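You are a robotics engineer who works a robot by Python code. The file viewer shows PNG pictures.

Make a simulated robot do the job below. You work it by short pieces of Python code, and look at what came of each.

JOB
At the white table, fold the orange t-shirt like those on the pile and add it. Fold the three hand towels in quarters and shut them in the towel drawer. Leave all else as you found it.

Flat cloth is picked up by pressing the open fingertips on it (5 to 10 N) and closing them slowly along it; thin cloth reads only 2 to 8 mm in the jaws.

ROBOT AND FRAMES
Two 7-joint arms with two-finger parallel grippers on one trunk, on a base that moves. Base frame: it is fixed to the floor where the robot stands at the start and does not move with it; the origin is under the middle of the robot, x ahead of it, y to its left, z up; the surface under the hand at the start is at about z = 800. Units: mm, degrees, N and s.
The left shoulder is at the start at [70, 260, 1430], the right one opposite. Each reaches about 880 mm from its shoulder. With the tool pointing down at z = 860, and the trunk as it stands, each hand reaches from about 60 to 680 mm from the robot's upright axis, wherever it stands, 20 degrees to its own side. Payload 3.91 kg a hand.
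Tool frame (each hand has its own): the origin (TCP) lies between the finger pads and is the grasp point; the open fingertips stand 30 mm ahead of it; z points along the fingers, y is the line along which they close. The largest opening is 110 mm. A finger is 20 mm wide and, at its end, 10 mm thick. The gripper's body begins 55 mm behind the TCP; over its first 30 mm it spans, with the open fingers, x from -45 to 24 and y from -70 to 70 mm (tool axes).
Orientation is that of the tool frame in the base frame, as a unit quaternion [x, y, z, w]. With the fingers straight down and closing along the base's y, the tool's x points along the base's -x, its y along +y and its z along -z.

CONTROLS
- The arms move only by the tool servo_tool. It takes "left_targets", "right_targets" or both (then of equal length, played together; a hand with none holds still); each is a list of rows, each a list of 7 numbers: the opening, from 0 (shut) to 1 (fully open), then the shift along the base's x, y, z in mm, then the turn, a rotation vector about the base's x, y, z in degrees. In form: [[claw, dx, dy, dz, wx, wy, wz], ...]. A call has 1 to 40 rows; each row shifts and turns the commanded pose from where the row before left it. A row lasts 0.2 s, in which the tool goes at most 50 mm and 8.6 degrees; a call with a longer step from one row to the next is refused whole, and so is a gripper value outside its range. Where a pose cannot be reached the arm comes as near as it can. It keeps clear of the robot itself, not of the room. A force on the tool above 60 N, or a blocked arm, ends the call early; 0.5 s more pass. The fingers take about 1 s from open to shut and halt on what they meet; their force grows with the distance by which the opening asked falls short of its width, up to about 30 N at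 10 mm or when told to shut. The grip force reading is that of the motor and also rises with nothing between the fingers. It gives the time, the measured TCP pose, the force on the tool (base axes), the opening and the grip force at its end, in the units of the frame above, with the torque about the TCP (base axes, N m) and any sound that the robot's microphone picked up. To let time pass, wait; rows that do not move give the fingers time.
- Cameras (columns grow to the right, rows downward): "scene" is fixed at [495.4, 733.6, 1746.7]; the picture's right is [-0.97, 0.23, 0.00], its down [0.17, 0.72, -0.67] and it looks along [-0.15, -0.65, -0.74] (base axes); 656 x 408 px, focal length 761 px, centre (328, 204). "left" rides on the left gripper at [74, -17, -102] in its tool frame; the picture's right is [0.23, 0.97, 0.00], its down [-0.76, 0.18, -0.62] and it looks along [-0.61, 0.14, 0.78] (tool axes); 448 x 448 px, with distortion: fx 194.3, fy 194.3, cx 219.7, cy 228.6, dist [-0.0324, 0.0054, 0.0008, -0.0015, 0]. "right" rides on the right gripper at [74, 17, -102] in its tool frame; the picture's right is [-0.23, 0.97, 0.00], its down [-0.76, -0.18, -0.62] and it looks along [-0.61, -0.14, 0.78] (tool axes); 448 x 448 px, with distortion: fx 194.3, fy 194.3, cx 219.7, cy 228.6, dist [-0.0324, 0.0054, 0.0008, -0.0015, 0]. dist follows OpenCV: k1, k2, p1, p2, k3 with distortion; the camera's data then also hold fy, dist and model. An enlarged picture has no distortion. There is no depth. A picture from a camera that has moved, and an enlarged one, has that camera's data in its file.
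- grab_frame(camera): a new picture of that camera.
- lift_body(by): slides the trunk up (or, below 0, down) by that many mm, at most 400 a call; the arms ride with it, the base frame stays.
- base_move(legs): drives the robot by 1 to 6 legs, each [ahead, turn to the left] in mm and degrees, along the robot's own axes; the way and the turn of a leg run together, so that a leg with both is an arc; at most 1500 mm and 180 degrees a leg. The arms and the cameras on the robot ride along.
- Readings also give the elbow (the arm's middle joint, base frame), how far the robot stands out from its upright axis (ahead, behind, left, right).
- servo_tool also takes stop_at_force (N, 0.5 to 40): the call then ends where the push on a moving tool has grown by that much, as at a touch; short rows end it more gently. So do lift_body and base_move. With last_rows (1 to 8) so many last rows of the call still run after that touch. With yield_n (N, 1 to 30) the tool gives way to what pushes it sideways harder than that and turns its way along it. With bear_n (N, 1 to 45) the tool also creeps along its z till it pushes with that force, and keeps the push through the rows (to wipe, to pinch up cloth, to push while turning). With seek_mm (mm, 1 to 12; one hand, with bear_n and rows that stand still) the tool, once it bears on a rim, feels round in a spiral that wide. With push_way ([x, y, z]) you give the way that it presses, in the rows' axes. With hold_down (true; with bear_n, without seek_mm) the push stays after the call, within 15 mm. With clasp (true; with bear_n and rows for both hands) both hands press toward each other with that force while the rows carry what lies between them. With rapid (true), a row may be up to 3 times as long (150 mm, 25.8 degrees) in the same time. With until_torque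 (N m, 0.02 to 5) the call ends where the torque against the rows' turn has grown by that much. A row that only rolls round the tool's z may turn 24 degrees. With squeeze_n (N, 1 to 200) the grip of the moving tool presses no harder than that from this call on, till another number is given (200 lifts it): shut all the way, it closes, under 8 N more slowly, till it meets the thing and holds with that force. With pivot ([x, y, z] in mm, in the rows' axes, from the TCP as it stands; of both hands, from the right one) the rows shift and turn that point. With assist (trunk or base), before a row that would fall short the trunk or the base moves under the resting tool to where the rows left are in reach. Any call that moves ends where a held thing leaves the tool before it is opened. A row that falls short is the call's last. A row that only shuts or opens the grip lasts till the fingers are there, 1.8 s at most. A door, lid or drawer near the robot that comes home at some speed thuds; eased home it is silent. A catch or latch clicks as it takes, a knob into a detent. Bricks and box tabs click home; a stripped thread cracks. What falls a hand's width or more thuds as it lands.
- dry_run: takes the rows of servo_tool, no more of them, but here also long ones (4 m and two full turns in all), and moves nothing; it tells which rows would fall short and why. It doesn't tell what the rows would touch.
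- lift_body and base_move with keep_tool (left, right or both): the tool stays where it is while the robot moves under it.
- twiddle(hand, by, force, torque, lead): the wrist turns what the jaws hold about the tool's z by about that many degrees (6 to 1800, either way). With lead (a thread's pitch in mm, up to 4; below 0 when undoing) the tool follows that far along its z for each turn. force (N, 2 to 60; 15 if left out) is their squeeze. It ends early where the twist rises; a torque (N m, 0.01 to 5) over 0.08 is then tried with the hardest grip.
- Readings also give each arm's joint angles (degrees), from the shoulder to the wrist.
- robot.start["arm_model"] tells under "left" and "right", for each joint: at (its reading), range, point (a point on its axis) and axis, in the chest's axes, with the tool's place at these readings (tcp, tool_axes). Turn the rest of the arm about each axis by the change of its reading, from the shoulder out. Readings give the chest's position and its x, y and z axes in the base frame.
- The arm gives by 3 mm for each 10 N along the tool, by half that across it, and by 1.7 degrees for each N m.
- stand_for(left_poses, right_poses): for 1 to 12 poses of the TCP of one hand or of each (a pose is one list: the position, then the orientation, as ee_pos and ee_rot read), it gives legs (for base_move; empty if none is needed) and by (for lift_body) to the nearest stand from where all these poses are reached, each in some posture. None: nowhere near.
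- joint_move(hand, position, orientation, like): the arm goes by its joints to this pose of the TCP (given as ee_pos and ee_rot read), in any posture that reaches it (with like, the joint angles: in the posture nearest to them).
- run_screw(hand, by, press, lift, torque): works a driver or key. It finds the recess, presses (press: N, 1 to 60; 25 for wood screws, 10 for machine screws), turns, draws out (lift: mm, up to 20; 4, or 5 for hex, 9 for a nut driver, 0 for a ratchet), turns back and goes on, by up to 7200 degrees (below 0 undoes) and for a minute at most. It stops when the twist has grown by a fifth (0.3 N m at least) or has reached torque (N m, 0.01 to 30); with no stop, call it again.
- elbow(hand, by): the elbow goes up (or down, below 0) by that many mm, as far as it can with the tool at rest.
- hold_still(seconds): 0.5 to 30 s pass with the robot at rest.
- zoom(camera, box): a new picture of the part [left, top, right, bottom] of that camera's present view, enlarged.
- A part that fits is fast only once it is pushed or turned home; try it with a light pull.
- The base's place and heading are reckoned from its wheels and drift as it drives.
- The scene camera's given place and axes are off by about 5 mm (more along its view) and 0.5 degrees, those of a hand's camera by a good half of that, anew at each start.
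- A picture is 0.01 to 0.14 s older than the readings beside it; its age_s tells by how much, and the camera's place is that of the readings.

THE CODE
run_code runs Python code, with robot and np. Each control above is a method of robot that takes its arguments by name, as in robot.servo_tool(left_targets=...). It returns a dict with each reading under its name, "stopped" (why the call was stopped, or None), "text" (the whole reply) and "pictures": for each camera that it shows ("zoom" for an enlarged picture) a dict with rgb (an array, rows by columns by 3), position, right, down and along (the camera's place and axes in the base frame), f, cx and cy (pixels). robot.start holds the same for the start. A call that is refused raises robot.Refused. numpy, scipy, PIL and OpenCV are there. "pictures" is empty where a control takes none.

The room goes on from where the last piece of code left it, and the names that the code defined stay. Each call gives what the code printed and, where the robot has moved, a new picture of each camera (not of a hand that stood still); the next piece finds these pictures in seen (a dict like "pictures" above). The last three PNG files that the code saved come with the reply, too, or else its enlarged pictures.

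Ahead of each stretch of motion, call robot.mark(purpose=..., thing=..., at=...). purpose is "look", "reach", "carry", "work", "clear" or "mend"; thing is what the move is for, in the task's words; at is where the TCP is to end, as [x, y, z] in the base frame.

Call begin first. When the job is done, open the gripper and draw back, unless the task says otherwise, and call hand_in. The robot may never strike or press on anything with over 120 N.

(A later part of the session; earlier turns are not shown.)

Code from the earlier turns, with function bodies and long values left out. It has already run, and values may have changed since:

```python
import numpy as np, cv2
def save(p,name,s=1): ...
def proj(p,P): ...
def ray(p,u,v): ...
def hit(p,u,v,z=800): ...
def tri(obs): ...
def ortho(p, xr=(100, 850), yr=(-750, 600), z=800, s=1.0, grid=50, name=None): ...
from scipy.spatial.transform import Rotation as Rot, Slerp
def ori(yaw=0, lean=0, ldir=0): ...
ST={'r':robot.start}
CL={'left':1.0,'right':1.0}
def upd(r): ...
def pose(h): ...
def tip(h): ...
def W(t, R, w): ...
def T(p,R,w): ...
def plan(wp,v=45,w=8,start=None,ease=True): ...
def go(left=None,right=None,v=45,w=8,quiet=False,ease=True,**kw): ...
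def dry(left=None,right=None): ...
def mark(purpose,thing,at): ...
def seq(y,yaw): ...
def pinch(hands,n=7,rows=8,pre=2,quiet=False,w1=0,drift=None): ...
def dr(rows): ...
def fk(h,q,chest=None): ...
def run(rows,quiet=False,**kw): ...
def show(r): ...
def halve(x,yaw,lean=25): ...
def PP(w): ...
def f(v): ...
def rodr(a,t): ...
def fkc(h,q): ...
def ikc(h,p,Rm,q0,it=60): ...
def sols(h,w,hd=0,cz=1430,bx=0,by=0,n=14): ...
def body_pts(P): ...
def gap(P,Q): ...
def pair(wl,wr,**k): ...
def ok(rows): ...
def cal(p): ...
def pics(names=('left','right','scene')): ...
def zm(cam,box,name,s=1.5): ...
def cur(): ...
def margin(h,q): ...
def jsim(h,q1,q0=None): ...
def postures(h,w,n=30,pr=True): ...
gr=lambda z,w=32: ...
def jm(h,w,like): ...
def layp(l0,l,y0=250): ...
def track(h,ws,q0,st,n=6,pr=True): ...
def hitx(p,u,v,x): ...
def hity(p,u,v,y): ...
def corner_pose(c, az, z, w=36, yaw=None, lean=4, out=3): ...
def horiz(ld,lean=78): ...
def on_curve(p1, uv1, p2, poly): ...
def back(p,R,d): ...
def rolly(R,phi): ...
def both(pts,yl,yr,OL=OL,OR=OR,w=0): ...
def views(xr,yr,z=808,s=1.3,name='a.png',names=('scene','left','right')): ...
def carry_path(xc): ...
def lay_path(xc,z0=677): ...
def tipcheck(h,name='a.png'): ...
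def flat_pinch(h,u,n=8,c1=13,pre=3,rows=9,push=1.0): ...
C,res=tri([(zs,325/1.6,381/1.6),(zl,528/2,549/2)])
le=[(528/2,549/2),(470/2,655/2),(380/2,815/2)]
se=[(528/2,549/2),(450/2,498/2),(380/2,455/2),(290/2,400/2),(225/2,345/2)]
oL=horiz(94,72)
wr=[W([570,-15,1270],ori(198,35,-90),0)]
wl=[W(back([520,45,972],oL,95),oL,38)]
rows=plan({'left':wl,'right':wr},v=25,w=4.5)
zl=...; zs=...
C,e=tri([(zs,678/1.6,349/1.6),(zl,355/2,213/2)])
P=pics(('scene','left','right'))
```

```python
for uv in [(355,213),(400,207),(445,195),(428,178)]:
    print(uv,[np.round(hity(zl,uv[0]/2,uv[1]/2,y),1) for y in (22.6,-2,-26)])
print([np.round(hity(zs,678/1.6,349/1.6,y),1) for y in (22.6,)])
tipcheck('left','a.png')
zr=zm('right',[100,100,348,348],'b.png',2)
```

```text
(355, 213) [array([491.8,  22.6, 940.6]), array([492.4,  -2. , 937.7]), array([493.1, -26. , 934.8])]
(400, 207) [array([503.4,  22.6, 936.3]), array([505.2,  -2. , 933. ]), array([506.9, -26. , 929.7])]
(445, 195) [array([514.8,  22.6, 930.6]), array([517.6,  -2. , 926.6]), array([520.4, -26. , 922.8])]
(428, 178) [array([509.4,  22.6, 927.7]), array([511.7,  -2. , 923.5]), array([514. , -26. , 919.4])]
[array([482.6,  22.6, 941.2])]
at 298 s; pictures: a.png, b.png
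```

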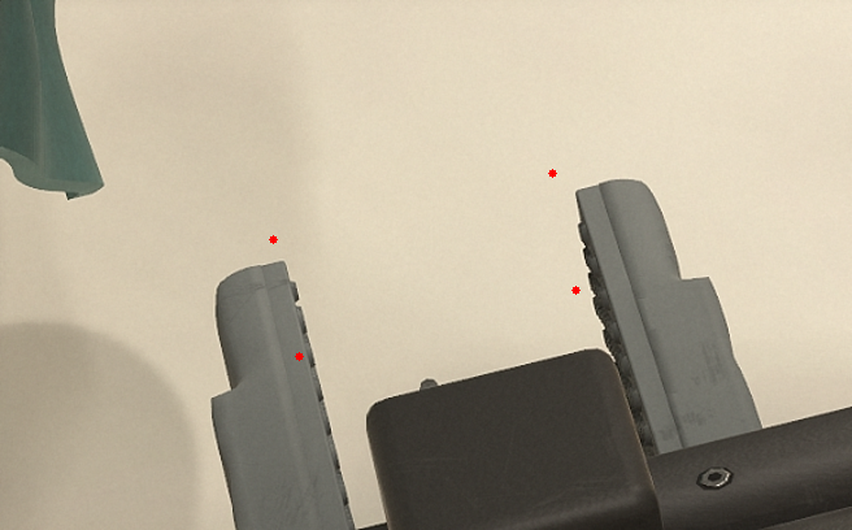

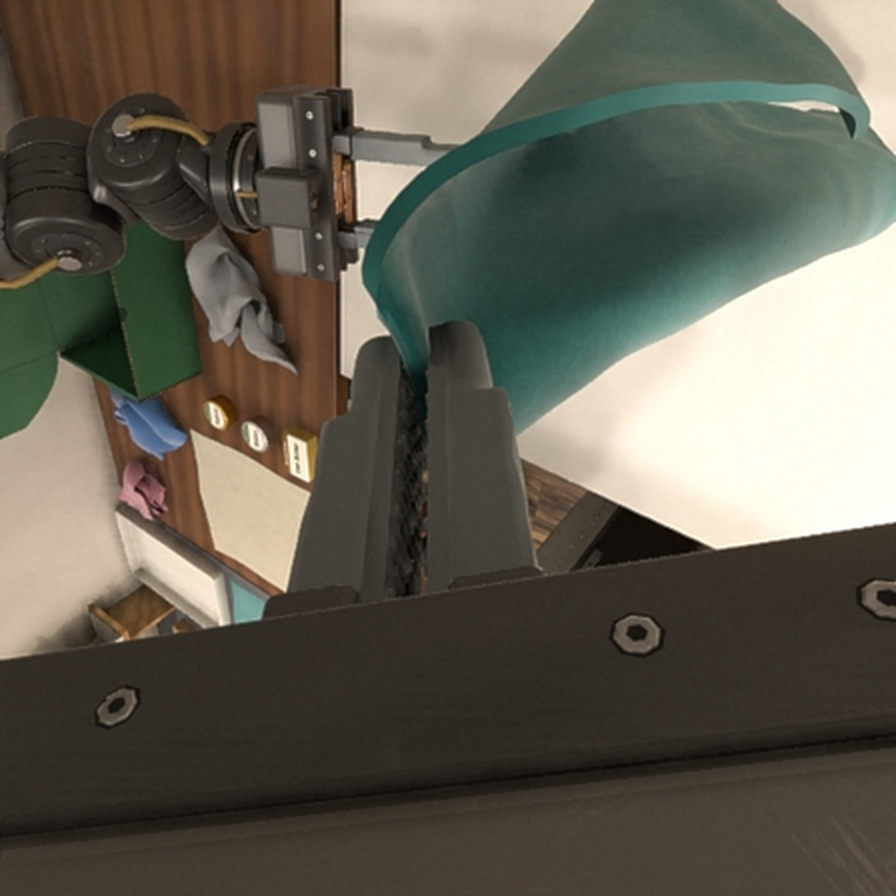

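```python
oL=horiz(118,72)
T=np.array([501.5,0,945.5])
wp=[W(back(T,oL,62)+[0,0,4],horiz(114,72),34),W(back(T,oL,30),oL,34),W(T,oL,32)]
rows=plan({'left':wp},v=[35,25,15])
if dr(rows):
    mark('reach','teal hand towel, second corner',wp[-1][0]); run(rows)
    zl=zm('left',[112,112,336,336],'b.png',2)
    c=proj(pics(['scene'])['scene'],T); zs=zm('scene',[c[0]-70,c[1]-50,c[0]+70,c[1]+50],'a.png',1.5)
```

```text
DRY: every row is in reach
t=300.4 stop=None chest z=1396.7 base=[122.3, -0.4, -0.3]
 l tip=[5.016e+02 3.000e-01 9.450e+02] F=[-2.4, -4.3, -1.9] w=33.5 g=0.1 J=[  38   37 -109  110   29  -13   36] el=[383.0, 463.0, 1137.0]
 r tip=[ 570.7  -15.  1269.6] F=[-0.3, 0.9, 0.0] w=4.1 g=29.9 J=[106  30 -88 120 -56  14  -8] el=[525.0, -419.0, 1493.0]
at 301 s; pictures: scene, left, b.png, a.png
```

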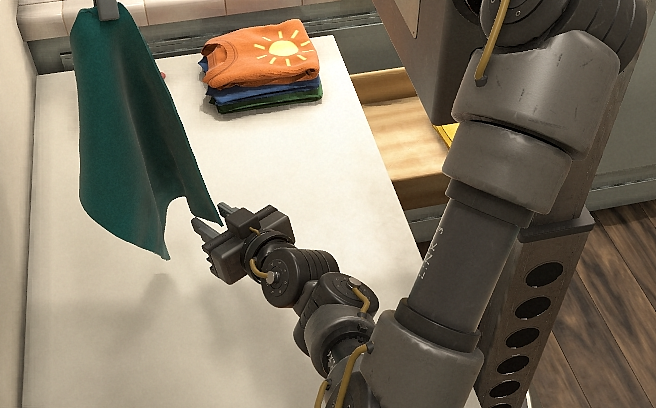

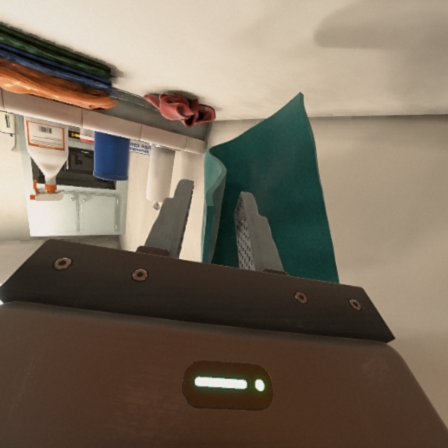

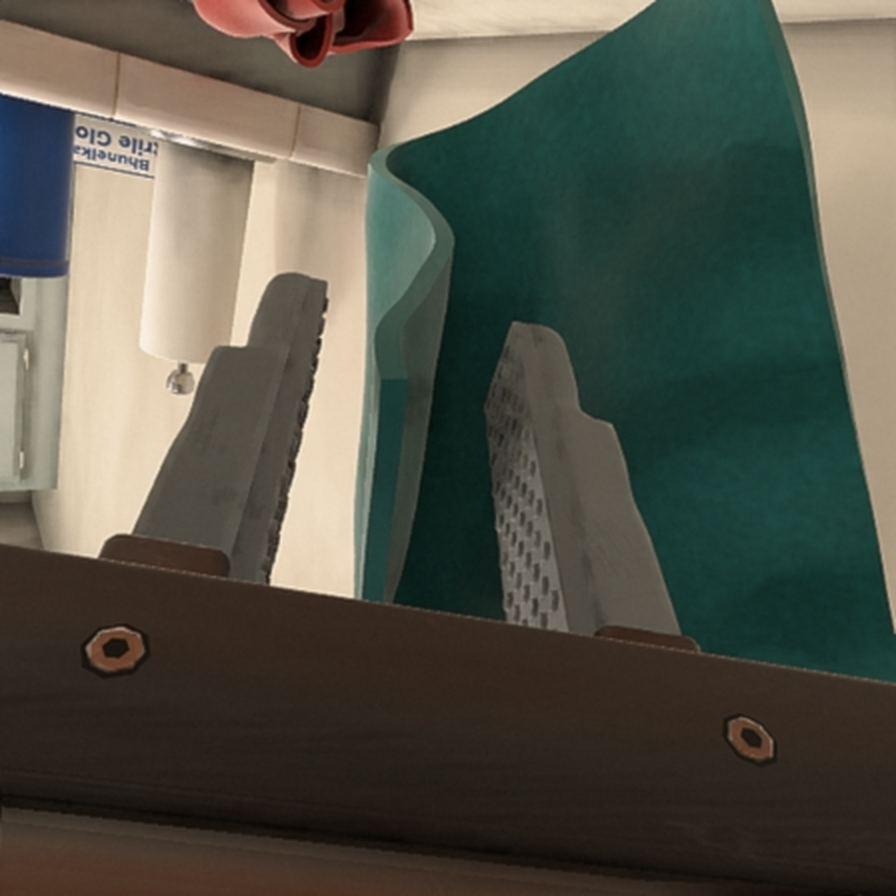

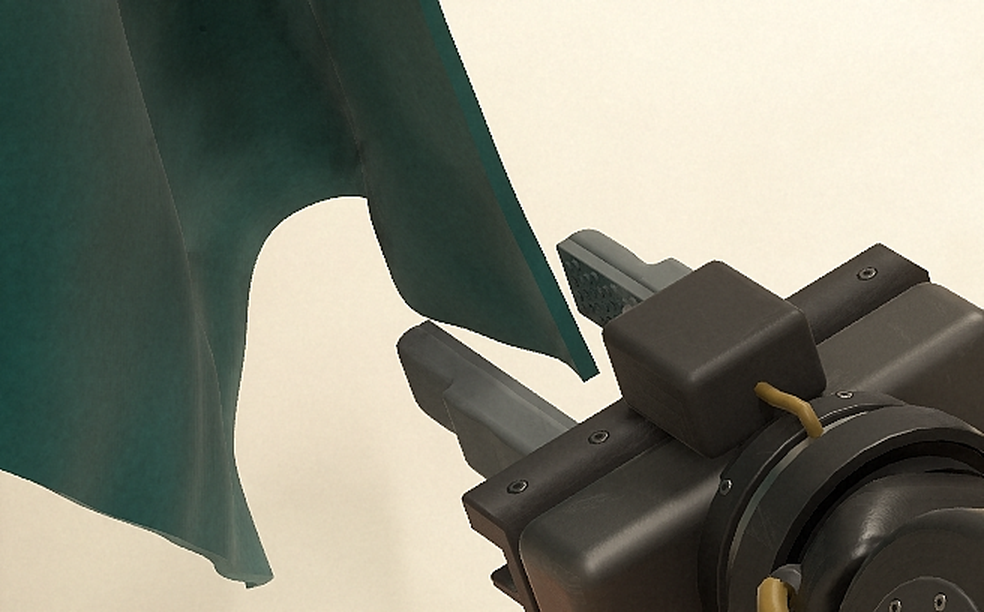

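```python
p,R=pose('left')
C,e=tri([(zs,592/1.5,377/1.5),(zl,393/2,378/2)]); print(C,e,R.inv().apply(C-p))
for uv in [(393,378),(392,330),(430,280),(445,240)]:
    d=R.inv().apply(ray(zl,uv[0]/2,uv[1]/2)); o=R.inv().apply(zl['position']-p)
    print(uv,[np.round(o+(x-o[0])/d[0]*d,1) for x in (12,8,4)])
# spread plan with the right hand at yaw 90
OLt=ori(-90,10,90); ORt=ori(90,38,-90)
wr=[W([575,-70,1245],ori(165,36,-90),0),W([550,-145,1170],ori(125,38,-90),0),W([505,-175,1090],ORt,0)]
wl=[W([545,75,1020],Slerp([0,1],Rot.concatenate([oL,OLt]))(0.35),0),W([540,128,1080],Slerp([0,1],Rot.concatenate([oL,OLt]))(0.75),0),W([505,135,1090],OLt,0)]
rows=plan({'left':wl,'right':wr},v=30,w=7); dr(rows); print(len(rows['left']))
for a,b in zip(wl,wr): print(np.linalg.norm(a[0]+a[1].apply([0,0,30])-b[0]-b[1].apply([0,0,30])))
print(np.linalg.norm(tip('left')-tip('right')))
```

```text
[481.   24.5 944. ] [1.1, 1.1] [10.46261515 -7.06566283  0.7874599 ]
(393, 378) [array([12. , -8.2, -2.4]), array([ 8. , -7.7,  4.1]), array([ 4. , -7.1, 10.6])]
(392, 330) [array([12. , -9. , 12.7]), array([ 8. , -8.4, 20.1]), array([ 4. , -7.9, 27.6])]
(430, 280) [array([12. , -2.3, 35.6]), array([ 8. , -1.3, 44.6]), array([ 4. , -0.4, 53.5])]
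(445, 240) [array([12. ,  1.1, 57.5]), array([ 8. ,  2.3, 67.9]), array([ 4. ,  3.5, 78.3])]
DRY: every row is in reach
17
269.35107202311264
287.6264939118091
310.0
332.1837949548018
at 301 s; pictures: scene
```

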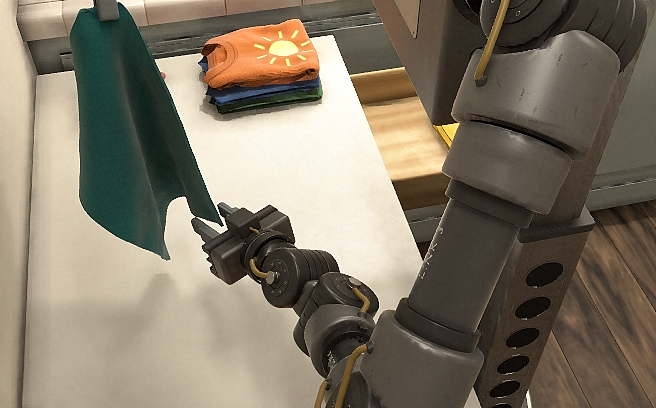

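```python
mark('reach','teal hand towel, second corner',pose('left')[0])
r=run({'left':[[0,-3.0,-1.6,0,0,0,0],[0,0,0,0,0,0,0]]})
SL=Slerp([0,1],Rot.concatenate([oL,OLt]))
wr=[W([575,-70,1250],ori(165,36,-90),0),W([550,-148,1170],ori(125,38,-90),0),W([505,-182,1090],ORt,0)]
wl=[W([540,80,1015],SL(0.35),0),W([540,132,1078],SL(0.75),0),W([505,138,1090],OLt,0)]
rows=plan({'left':wl,'right':wr},v=28,w=6.5)
if ST['r']['left_width']<8 and ST['r']['left_grasp_force']>20 and dr(rows):
    mark('work','teal hand towel: spread it',wr[-1][0]); run(rows)
```

```text
t=301.4 stop=None chest z=1396.7 base=[122.4, -0.4, -0.3]
 l tip=[498.3  -1.4 945.1] F=[-2.2, -4.2, -2.0] w=2.9 g=29.9 J=[  37   36 -109  111   29  -13   35] el=[380.0, 461.0, 1134.0]
 r tip=[ 570.8  -15.1 1269.4] F=[-0.1, 0.9, 0.1] w=4.1 g=29.4 J=[106  30 -88 120 -56  14  -8] el=[525.0, -419.0, 1493.0]
DRY: every row is in reach
t=305.7 stop=None chest z=1397.6 base=[122.4, -0.4, -0.3]
 l tip=[ 505.2  138.8 1090.1] F=[-0.1, -0.9, -0.5] w=2.9 g=30.0 J=[ 105   26 -116  134  -57   -5  103] el=[538.0, 401.0, 1478.0]
 r tip=[ 504.7 -182.2 1090.3] F=[0.2, 1.0, 0.4] w=4.1 g=30.0 J=[ 79  60 -93 132 -49   2  67] el=[404.0, -574.0, 1357.0]
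at 306 s; pictures: scene, right, left
```

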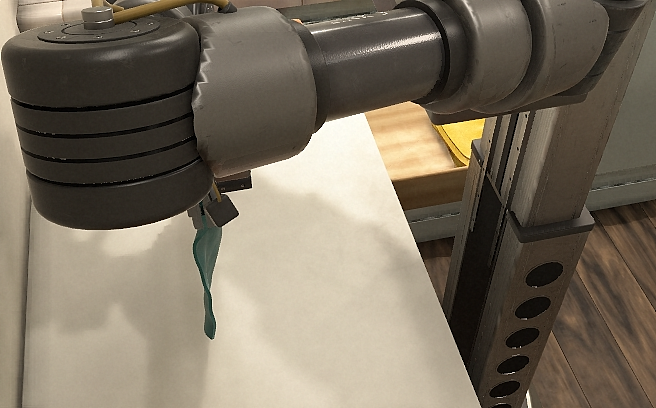

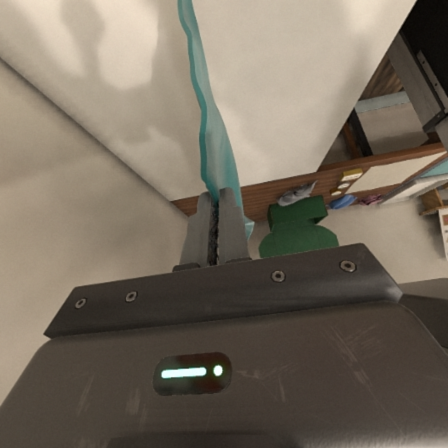

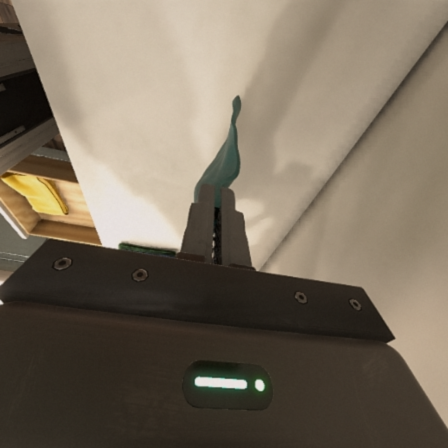

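```python
P=pics()
print(tri([(P['scene'],210,338),(P['left'],237,97)]))
zr=zm('right',[100,0,324,224],'a.png',1.5)
print([hitx(P['right'],u,v,505) for u,v in [(183,20),(190,50),(200,100),(205,150)]])
p1=[(498,1030,0),(520,995,-3),(590,928,-5),(640,888,0)]
rows=plan(both(p1,138,-182,OLt,ORt),v=28); dr(rows)
p2=[(598,900,10),(545,887,20),(510,855,29),(500,830,33)]
w=both(p1+p2,138,-182,OLt,ORt)
rows=plan(w,v=35); dr(rows); print(len(rows['left']))
for p,R,c in w['right']: print(np.round(p+R.apply([74,17,-102])), np.round(p+R.apply([24,70,-55])), np.round(p+R.apply([24,-70,-55])))
```

```text
(array([521.4, 157.7, 875.4]), [2.5, 2.5])
[array([ 505. , -227.9,  964.3]), array([ 505. , -216. ,  977.5]), array([ 505. , -202.4, 1013. ]), array([ 505. , -213. , 1066.9])]
DRY: every row is in reach
DRY: every row is in reach
14
[ 481. -322. 1088.] [ 428. -253. 1082.] [ 568. -253. 1082.]
[ 506. -322. 1054.] [ 453. -253. 1051.] [ 593. -253. 1043.]
[ 578. -322.  988.] [ 525. -253.  986.] [ 664. -253.  974.]
[ 623. -322.  946.] [ 570. -253.  940.] [ 710. -253.  940.]
[ 571. -322.  955.] [ 520. -253.  939.] [ 658. -253.  964.]
[ 509. -322.  936.] [ 461. -253.  912.] [ 593. -253.  960.]
[ 467. -322.  898.] [ 423. -253.  867.] [ 546. -253.  935.]
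[ 454. -322.  870.] [ 413. -253.  836.] [ 530. -253.  912.]
at 309 s; pictures: scene, a.png
```

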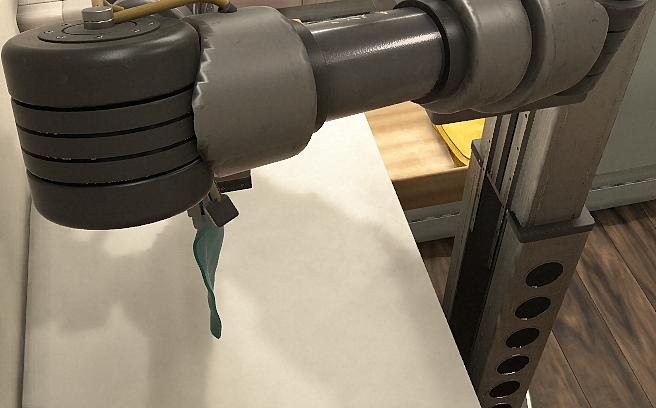

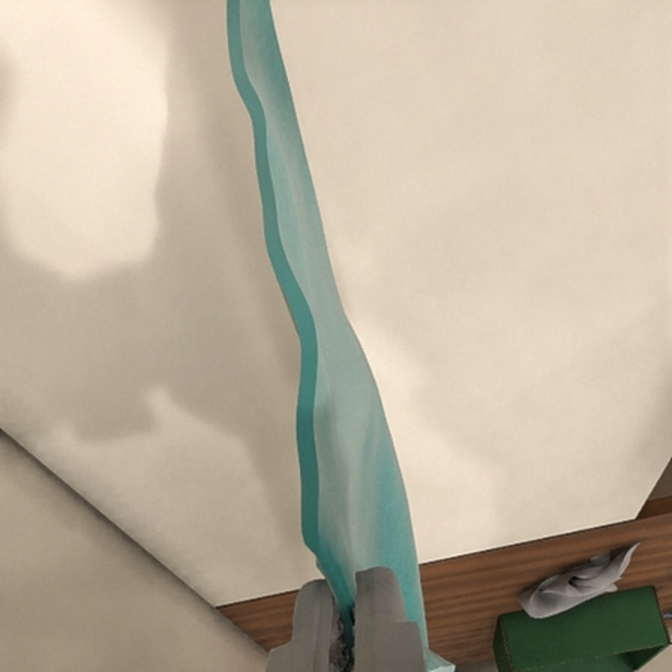

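```python
p1=[(498,1022,0),(520,988,-3),(590,922,-5),(640,883,0)]
w=both(p1,138,-182,OLt,ORt)
rows=plan(w,v=26)
mark('work','teal hand towel: first fold',w['right'][-1][0]); run(rows)
P=views((420,720),(-260,220))
```

```text
t=312.3 stop=None chest z=1397.1 base=[122.3, -0.4, -0.3]
 l tip=[640.1 136.6 882.9] F=[-0.2, -1.0, -0.2] w=2.9 g=29.9 J=[  81   18 -125   84  -42   -1   67] el=[555.0, 351.0, 1322.0]
 r tip=[ 639.9 -181.8  882.7] F=[-0.4, 0.8, 0.6] w=4.0 g=29.9 J=[  64   39 -102   79  -34   15   39] el=[473.0, -473.0, 1253.0]
at 313 s; pictures: scene, right, left, a.png
```

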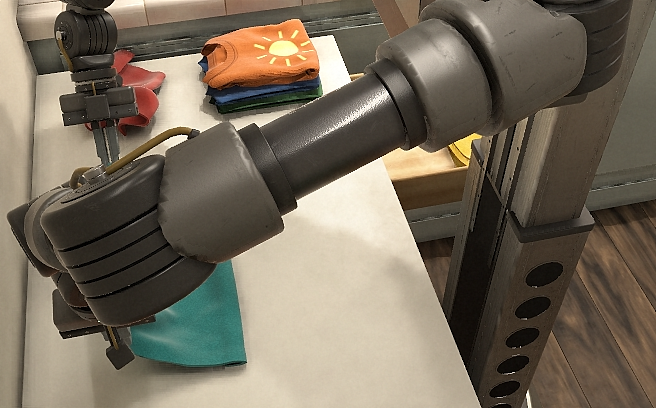

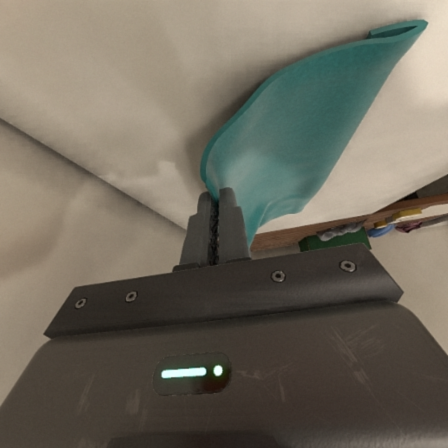

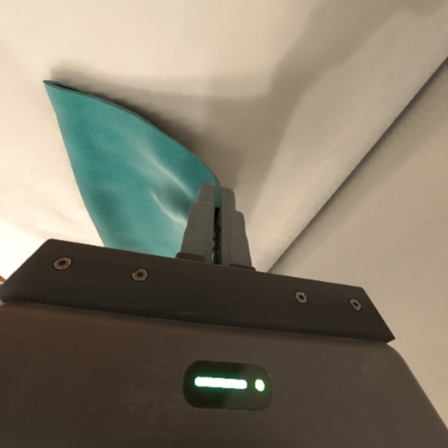

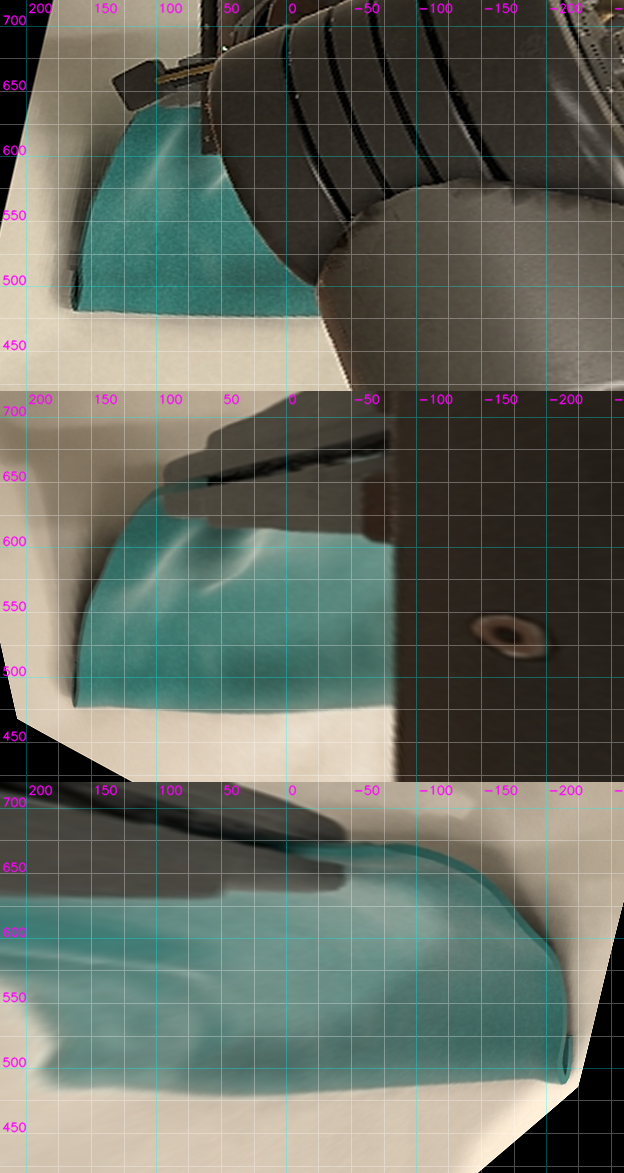

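```python
a=zm('right',[340,0,448,80],'a.png',1.5)
b=zm('left',[25,50,125,130],'b.png',1.5)
c=zm('scene',[180,320,270,385],'c.png',1.5)
```

```text
at 313 s; pictures: a.png, b.png, c.png
```

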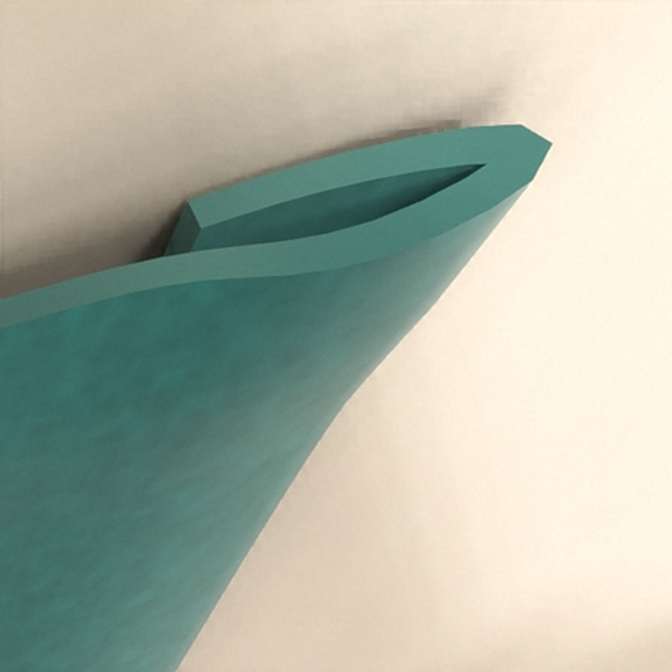

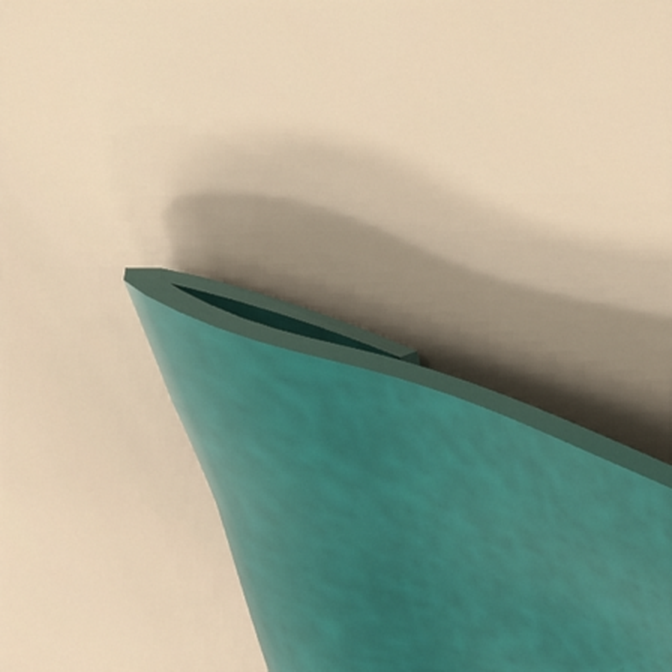

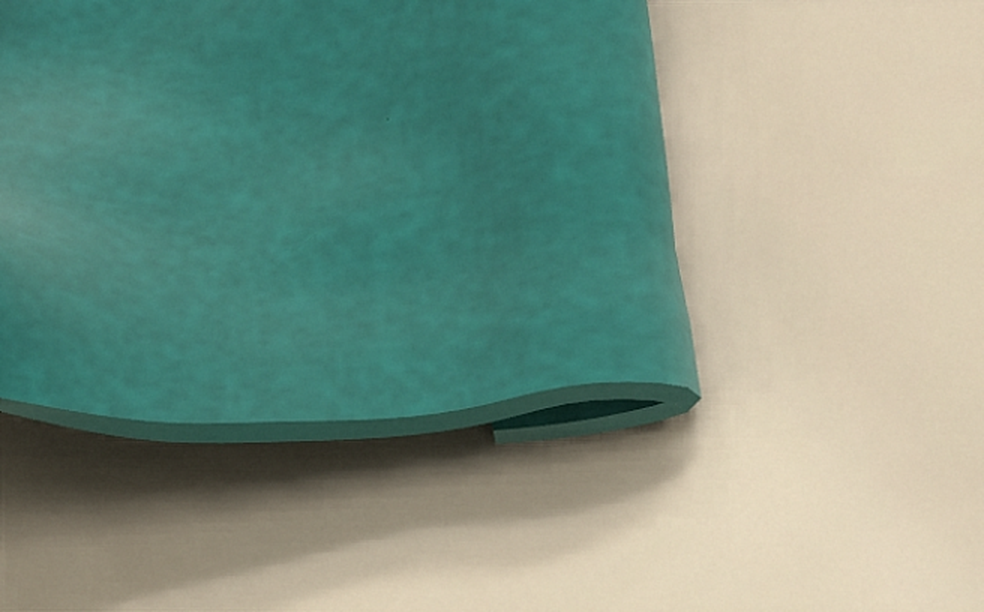

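```python
p0=[(590,950,0),(520,1003,0),(475,1018,0),(462,1034,0)]
w=both(p0,138,-182,OLt,ORt)
rows=plan(w,v=[32,28,18,12])
for h in rows: rows[h]+= [[0,0,0,0,0,0,0]]*3
if dr(rows):
    mark('mend','teal hand towel: free the tucked edge',w['right'][-1][0]); run(rows)
    a=zm('right',[100,0,324,224],'a.png',1.2)
    b=zm('left',[130,40,330,240],'b.png',1.2)
    c=zm('scene',[150,220,350,385],'c.png',1.2)
```

```text
DRY: every row is in reach
t=315.9 stop=None chest z=1397.5 base=[122.3, -0.4, -0.3]
 l tip=[ 462.   139.  1034.5] F=[0.0, -0.8, -0.5] w=2.9 g=30.1 J=[  97   23 -121  138  -56  -19  107] el=[553.0, 382.0, 1425.0]
 r tip=[ 462.  -182.5 1034.3] F=[-0.4, 0.8, 0.5] w=4.1 g=30.3 J=[ 70  62 -98 134 -41  -7  59] el=[385.0, -580.0, 1324.0]
   left_mean force : [-0.15, -0.94, -0.36]
   right_mean force : [-0.47, 0.8, 0.6]
at 317 s; pictures: scene, right, left, a.png, b.png, c.png
```

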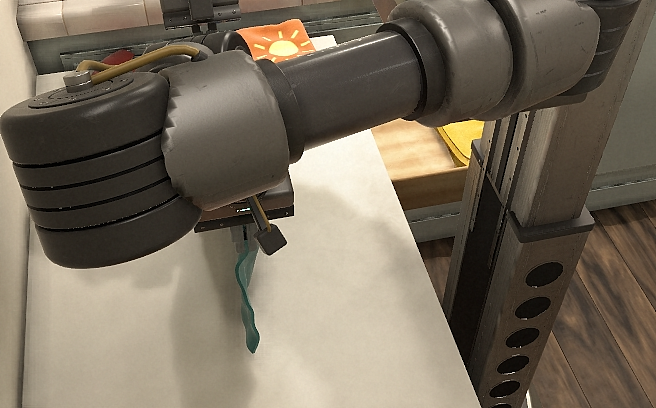

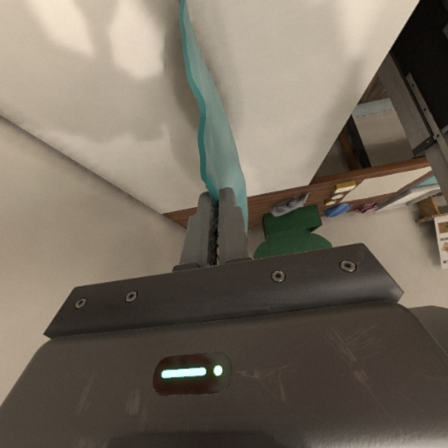

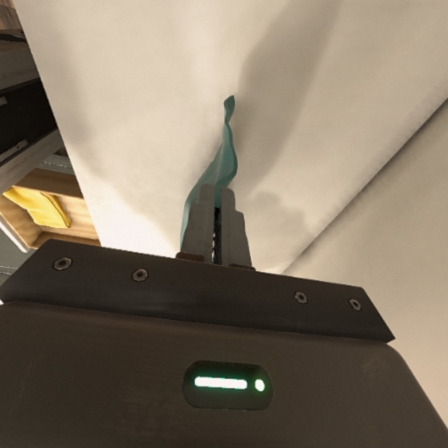

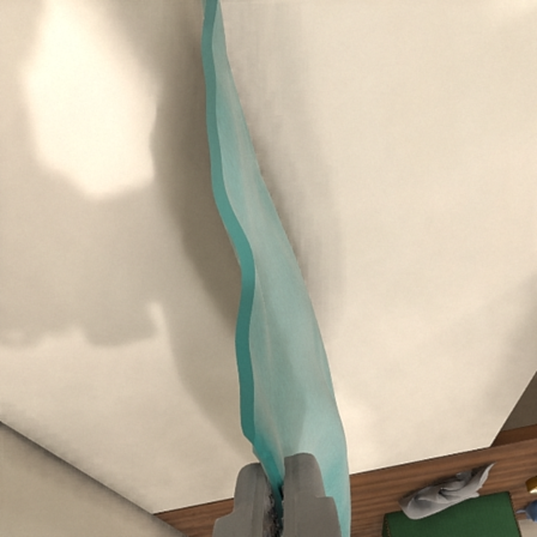

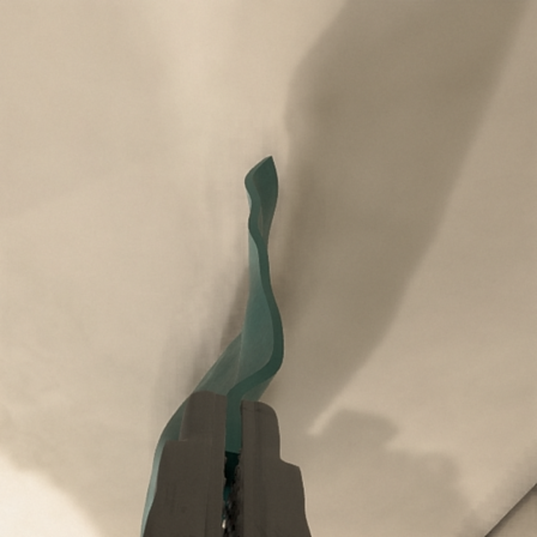

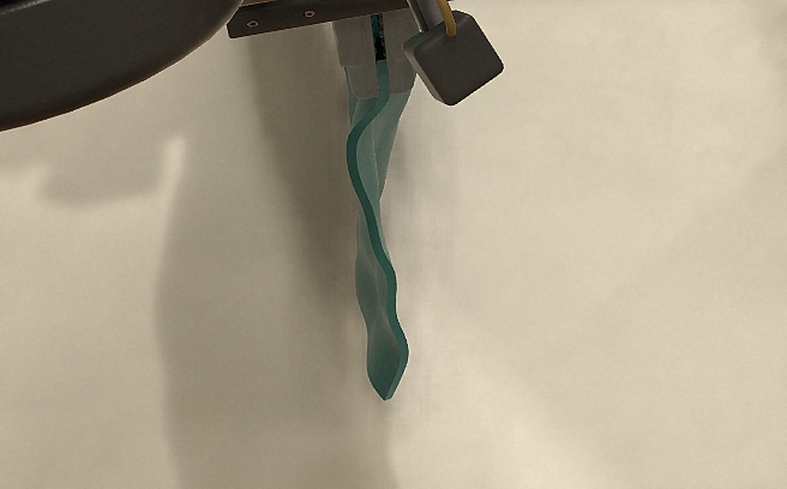

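```python
p1=[(500,1010,-2),(542,996,-6),(588,960,-8),(622,917,-5),(640,883,0)]
w=both(p1,138,-182,OLt,ORt)
rows=plan(w,v=26)
if dr(rows):
    mark('work','teal hand towel: first fold',w['right'][-1][0]); run(rows)
    P=views((420,720),(-260,220))
```

```text
DRY: every row is in reach
t=322.7 stop=None chest z=1396.6 base=[122.3, -0.4, -0.3]
 l tip=[640.2 137.5 882.9] F=[-0.4, -1.0, -0.3] w=2.9 g=30.2 J=[  81   18 -125   84  -42   -1   67] el=[555.0, 351.0, 1322.0]
 r tip=[ 640.3 -182.3  882.9] F=[-0.2, 0.7, 0.6] w=4.0 g=30.0 J=[  64   39 -102   79  -35   16   39] el=[474.0, -473.0, 1252.0]
at 323 s; pictures: scene, right, left, a.png
```

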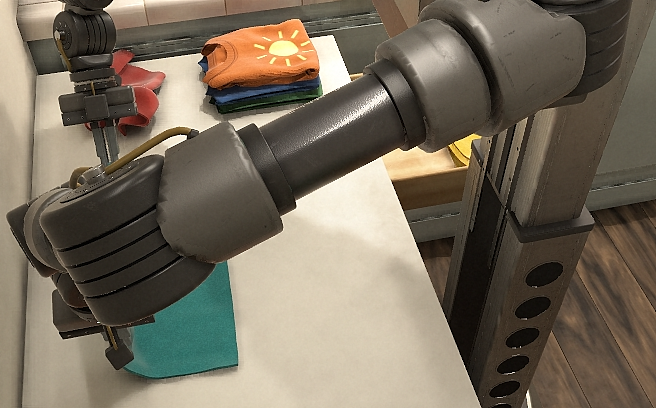

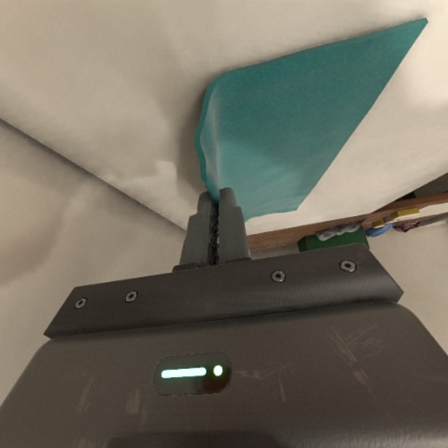

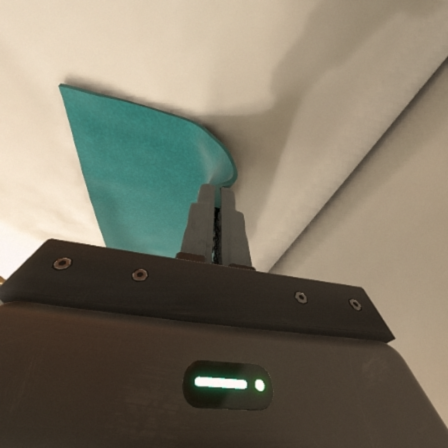

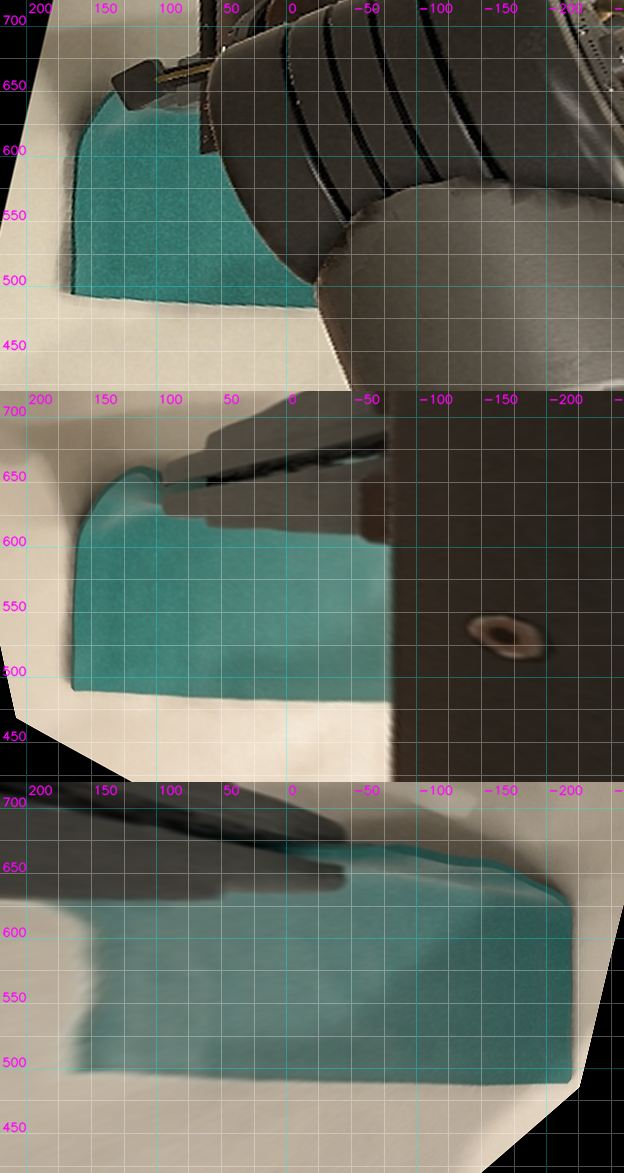

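```python
p2=[(610,893,10),(565,880,20),(535,852,29),(521,828,33)]
ys=[(141,-184),(144,-186),(147,-188),(147,-188)]
w={'left':[W([x,y[0],z],rolly(OLt,f),0) for (x,z,f),y in zip(p2,ys)],'right':[W([x,y[1],z],rolly(ORt,f),0) for (x,z,f),y in zip(p2,ys)]}
rows=plan(w,v=22,w=6)
if dr(rows):
    mark('work','teal hand towel: first fold',w['right'][-1][0]); run(rows)
    P=views((420,720),(-260,220))
```

```text
DRY: every row is in reach
t=325.9 stop=None chest z=1397.3 base=[122.3, -0.4, -0.3]
 l tip=[520.3 146.5 828.1] F=[-0.7, -3.1, 0.3] w=2.9 g=29.8 J=[  57   28 -135  110   17  -65   22] el=[471.0, 422.0, 1194.0]
 r tip=[ 521.1 -186.9  828.8] F=[-0.8, 1.0, 0.6] w=4.0 g=29.9 J=[  38   51 -105  101   12  -12    0] el=[347.0, -535.0, 1185.0]
at 326 s; pictures: scene, right, left, a.png
```

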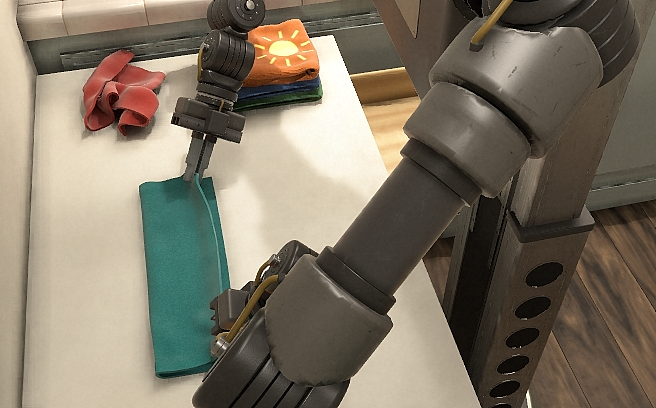

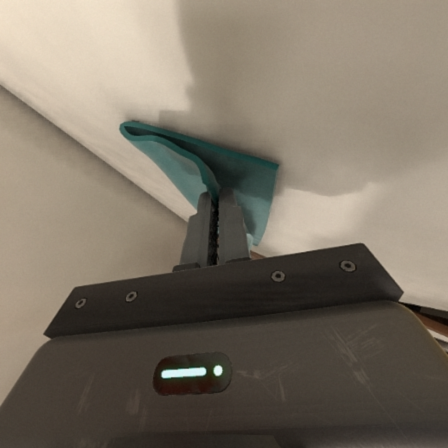

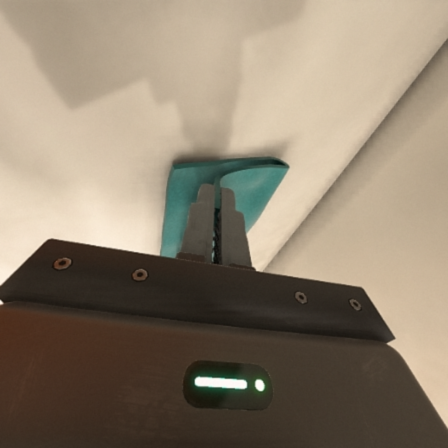

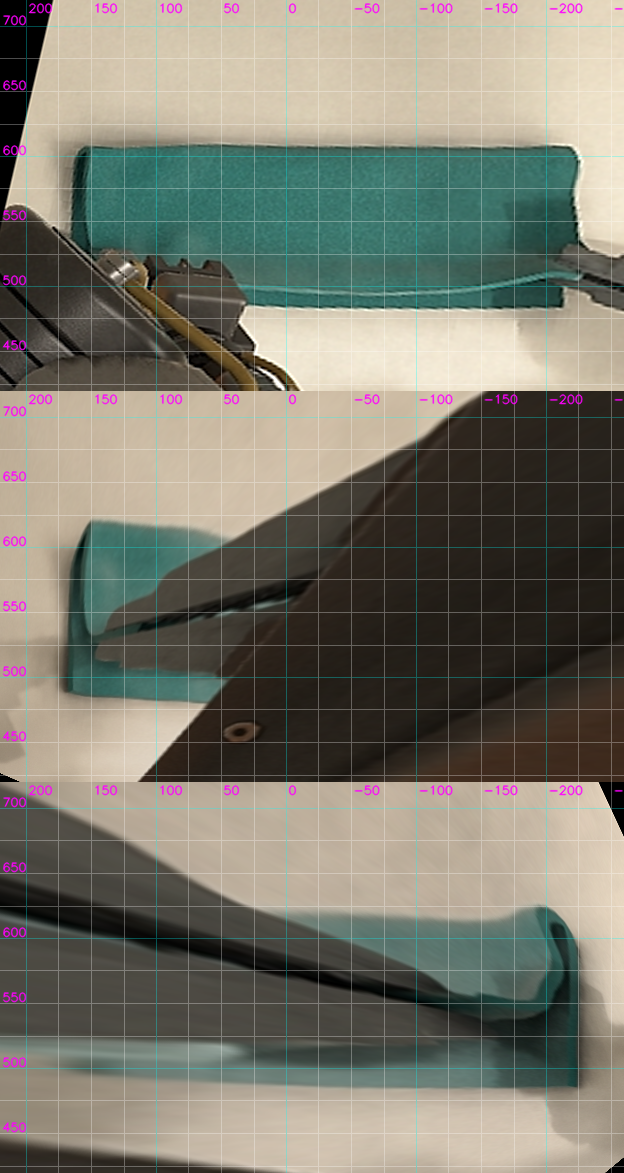

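```python
oLf=rolly(OLt,33); oRf=rolly(ORt,33)
w={'left':[W([516,147,829],oLf,20),W([492,152,838],oLf,22),W([455,175,880],rolly(OLt,25),30),W([430,230,960],rolly(OLt,10),40)],
   'right':[W([517,-188,830],oRf,20),W([494,-194,838],oRf,22),W([462,-205,872],rolly(ORt,28),30),W([470,-190,930],rolly(ori(105,30,-90),15),45)]}
rows=plan(w,v=[3,14,28,38],w=7)
if dr(rows):
    mark('clear','teal hand towel',w['right'][-1][0]); run(rows)
    P=views((420,720),(-260,220),names=('scene','right'),s=1.8)
    zs=zm('scene',[120,150,260,240],'b.png',1.3)
```

```text
DRY: every row is in reach
t=329.1 stop=None chest z=1397.9 base=[122.3, -0.4, -0.3]
 l tip=[429.9 231.3 960.2] F=[-0.2, -1.3, 0.0] w=38.7 g=0.1 J=[  76   44 -119  141  -58  -46   85] el=[475.0, 501.0, 1312.0]
 r tip=[ 470.4 -189.6  929.7] F=[-0.3, 0.8, 0.7] w=45.5 g=0.1 J=[  56   58 -106  127  -22  -31   18] el=[377.0, -564.0, 1263.0]
at 329 s; pictures: scene, right, left, a.png, b.png
```

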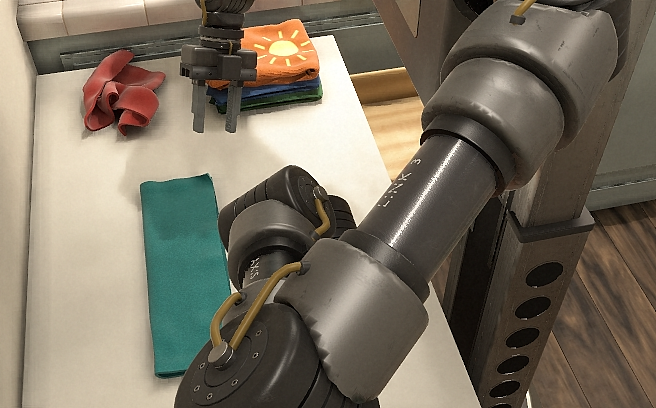

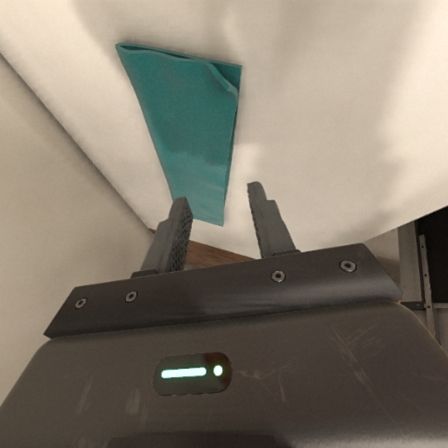

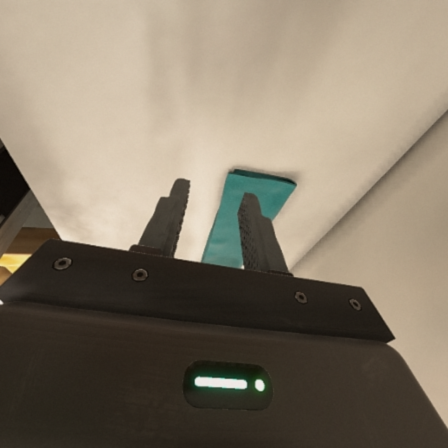

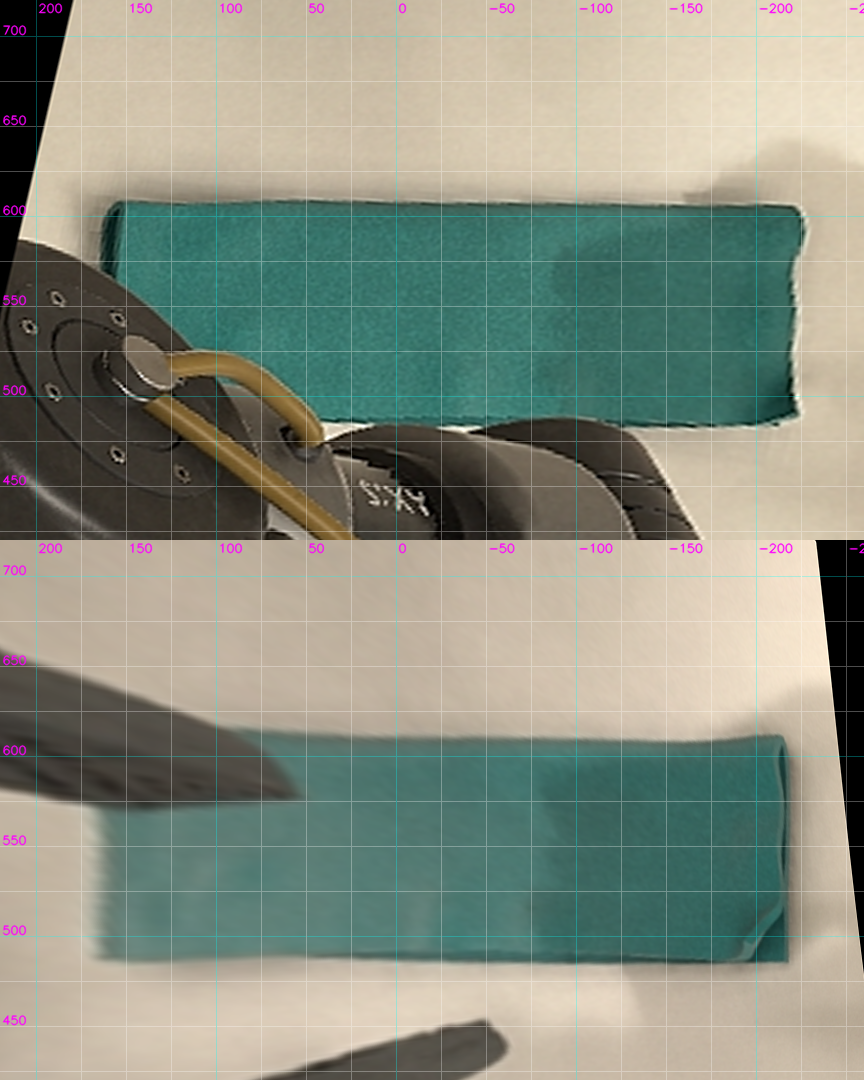

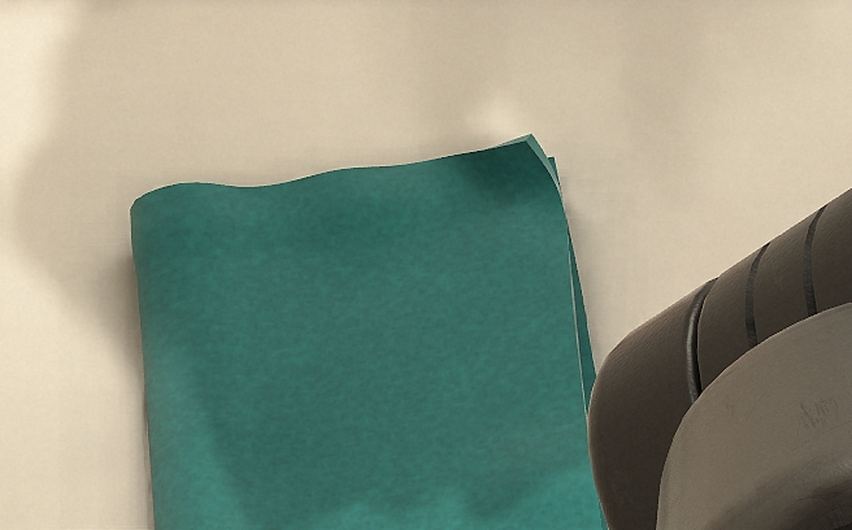

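```python
o=ori(181,0,0)
wp=[W([530,-75,885],ori(160,8,-90),62),W([547,-28,840],o,62),W([547,-28,810],o,62)]
rows=plan({'right':wp},v=[40,28,15],w=8)
if dr(rows):
    mark('reach','teal hand towel: its middle',wp[-1][0]); r=run(rows,quiet=True)
    if not r['bad']:
        c0=CL['right']
        r=run({'right':[[c0,0,0,0,0,0,0]]*3+[[c0+(16/110-c0)*(i+1)/9,0,0,0,0,0,0] for i in range(9)]},bear_n=9)
        if not r['bad']:
            r=run({'right':[[12/110,0,0,2.5,0,0,0],[0,0,0,0,0,0,0],[0,0,0,0,0,0,0]]})
    zs=zm('scene',[110,160,290,390],'b.png',1.2)
```

```text
DRY: every row is in reach
t=336.7 stop=None chest z=1397.6 base=[122.3, -0.4, -0.3]
 l tip=[429.7 230.7 960.4] F=[0.0, -1.5, 0.0] w=38.7 g=0.1 J=[  76   43 -119  141  -58  -46   85] el=[475.0, 501.0, 1312.0]
 r tip=[547.6 -27.6 806.3] F=[-0.9, 0.3, 9.0] w=16.9 g=3.3 J=[  67   -2 -122   76  -55  -15  -12] el=[536.0, -220.0, 1237.0]
   left_mean force : [-0.19, -1.53, -0.09]
   right_mean force : [-0.41, -0.02, 7.77]
t=337.7 stop=None chest z=1397.6 base=[122.4, -0.4, -0.3]
 l tip=[430.2 230.6 960.4] F=[-0.3, -1.5, -0.1] w=38.7 g=0.1 J=[  76   43 -119  141  -58  -46   85] el=[475.0, 501.0, 1312.0]
 r tip=[547.4 -27.1 807.6] F=[-0.5, 0.6, 6.0] w=9.2 g=29.6 J=[  68   -2 -122   76  -55  -15  -12] el=[537.0, -221.0, 1238.0]
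   left_mean force : [-0.17, -1.44, -0.03]
   right_mean force : [0.11, 0.46, 5.8]
at 338 s; pictures: scene, right, b.png
```

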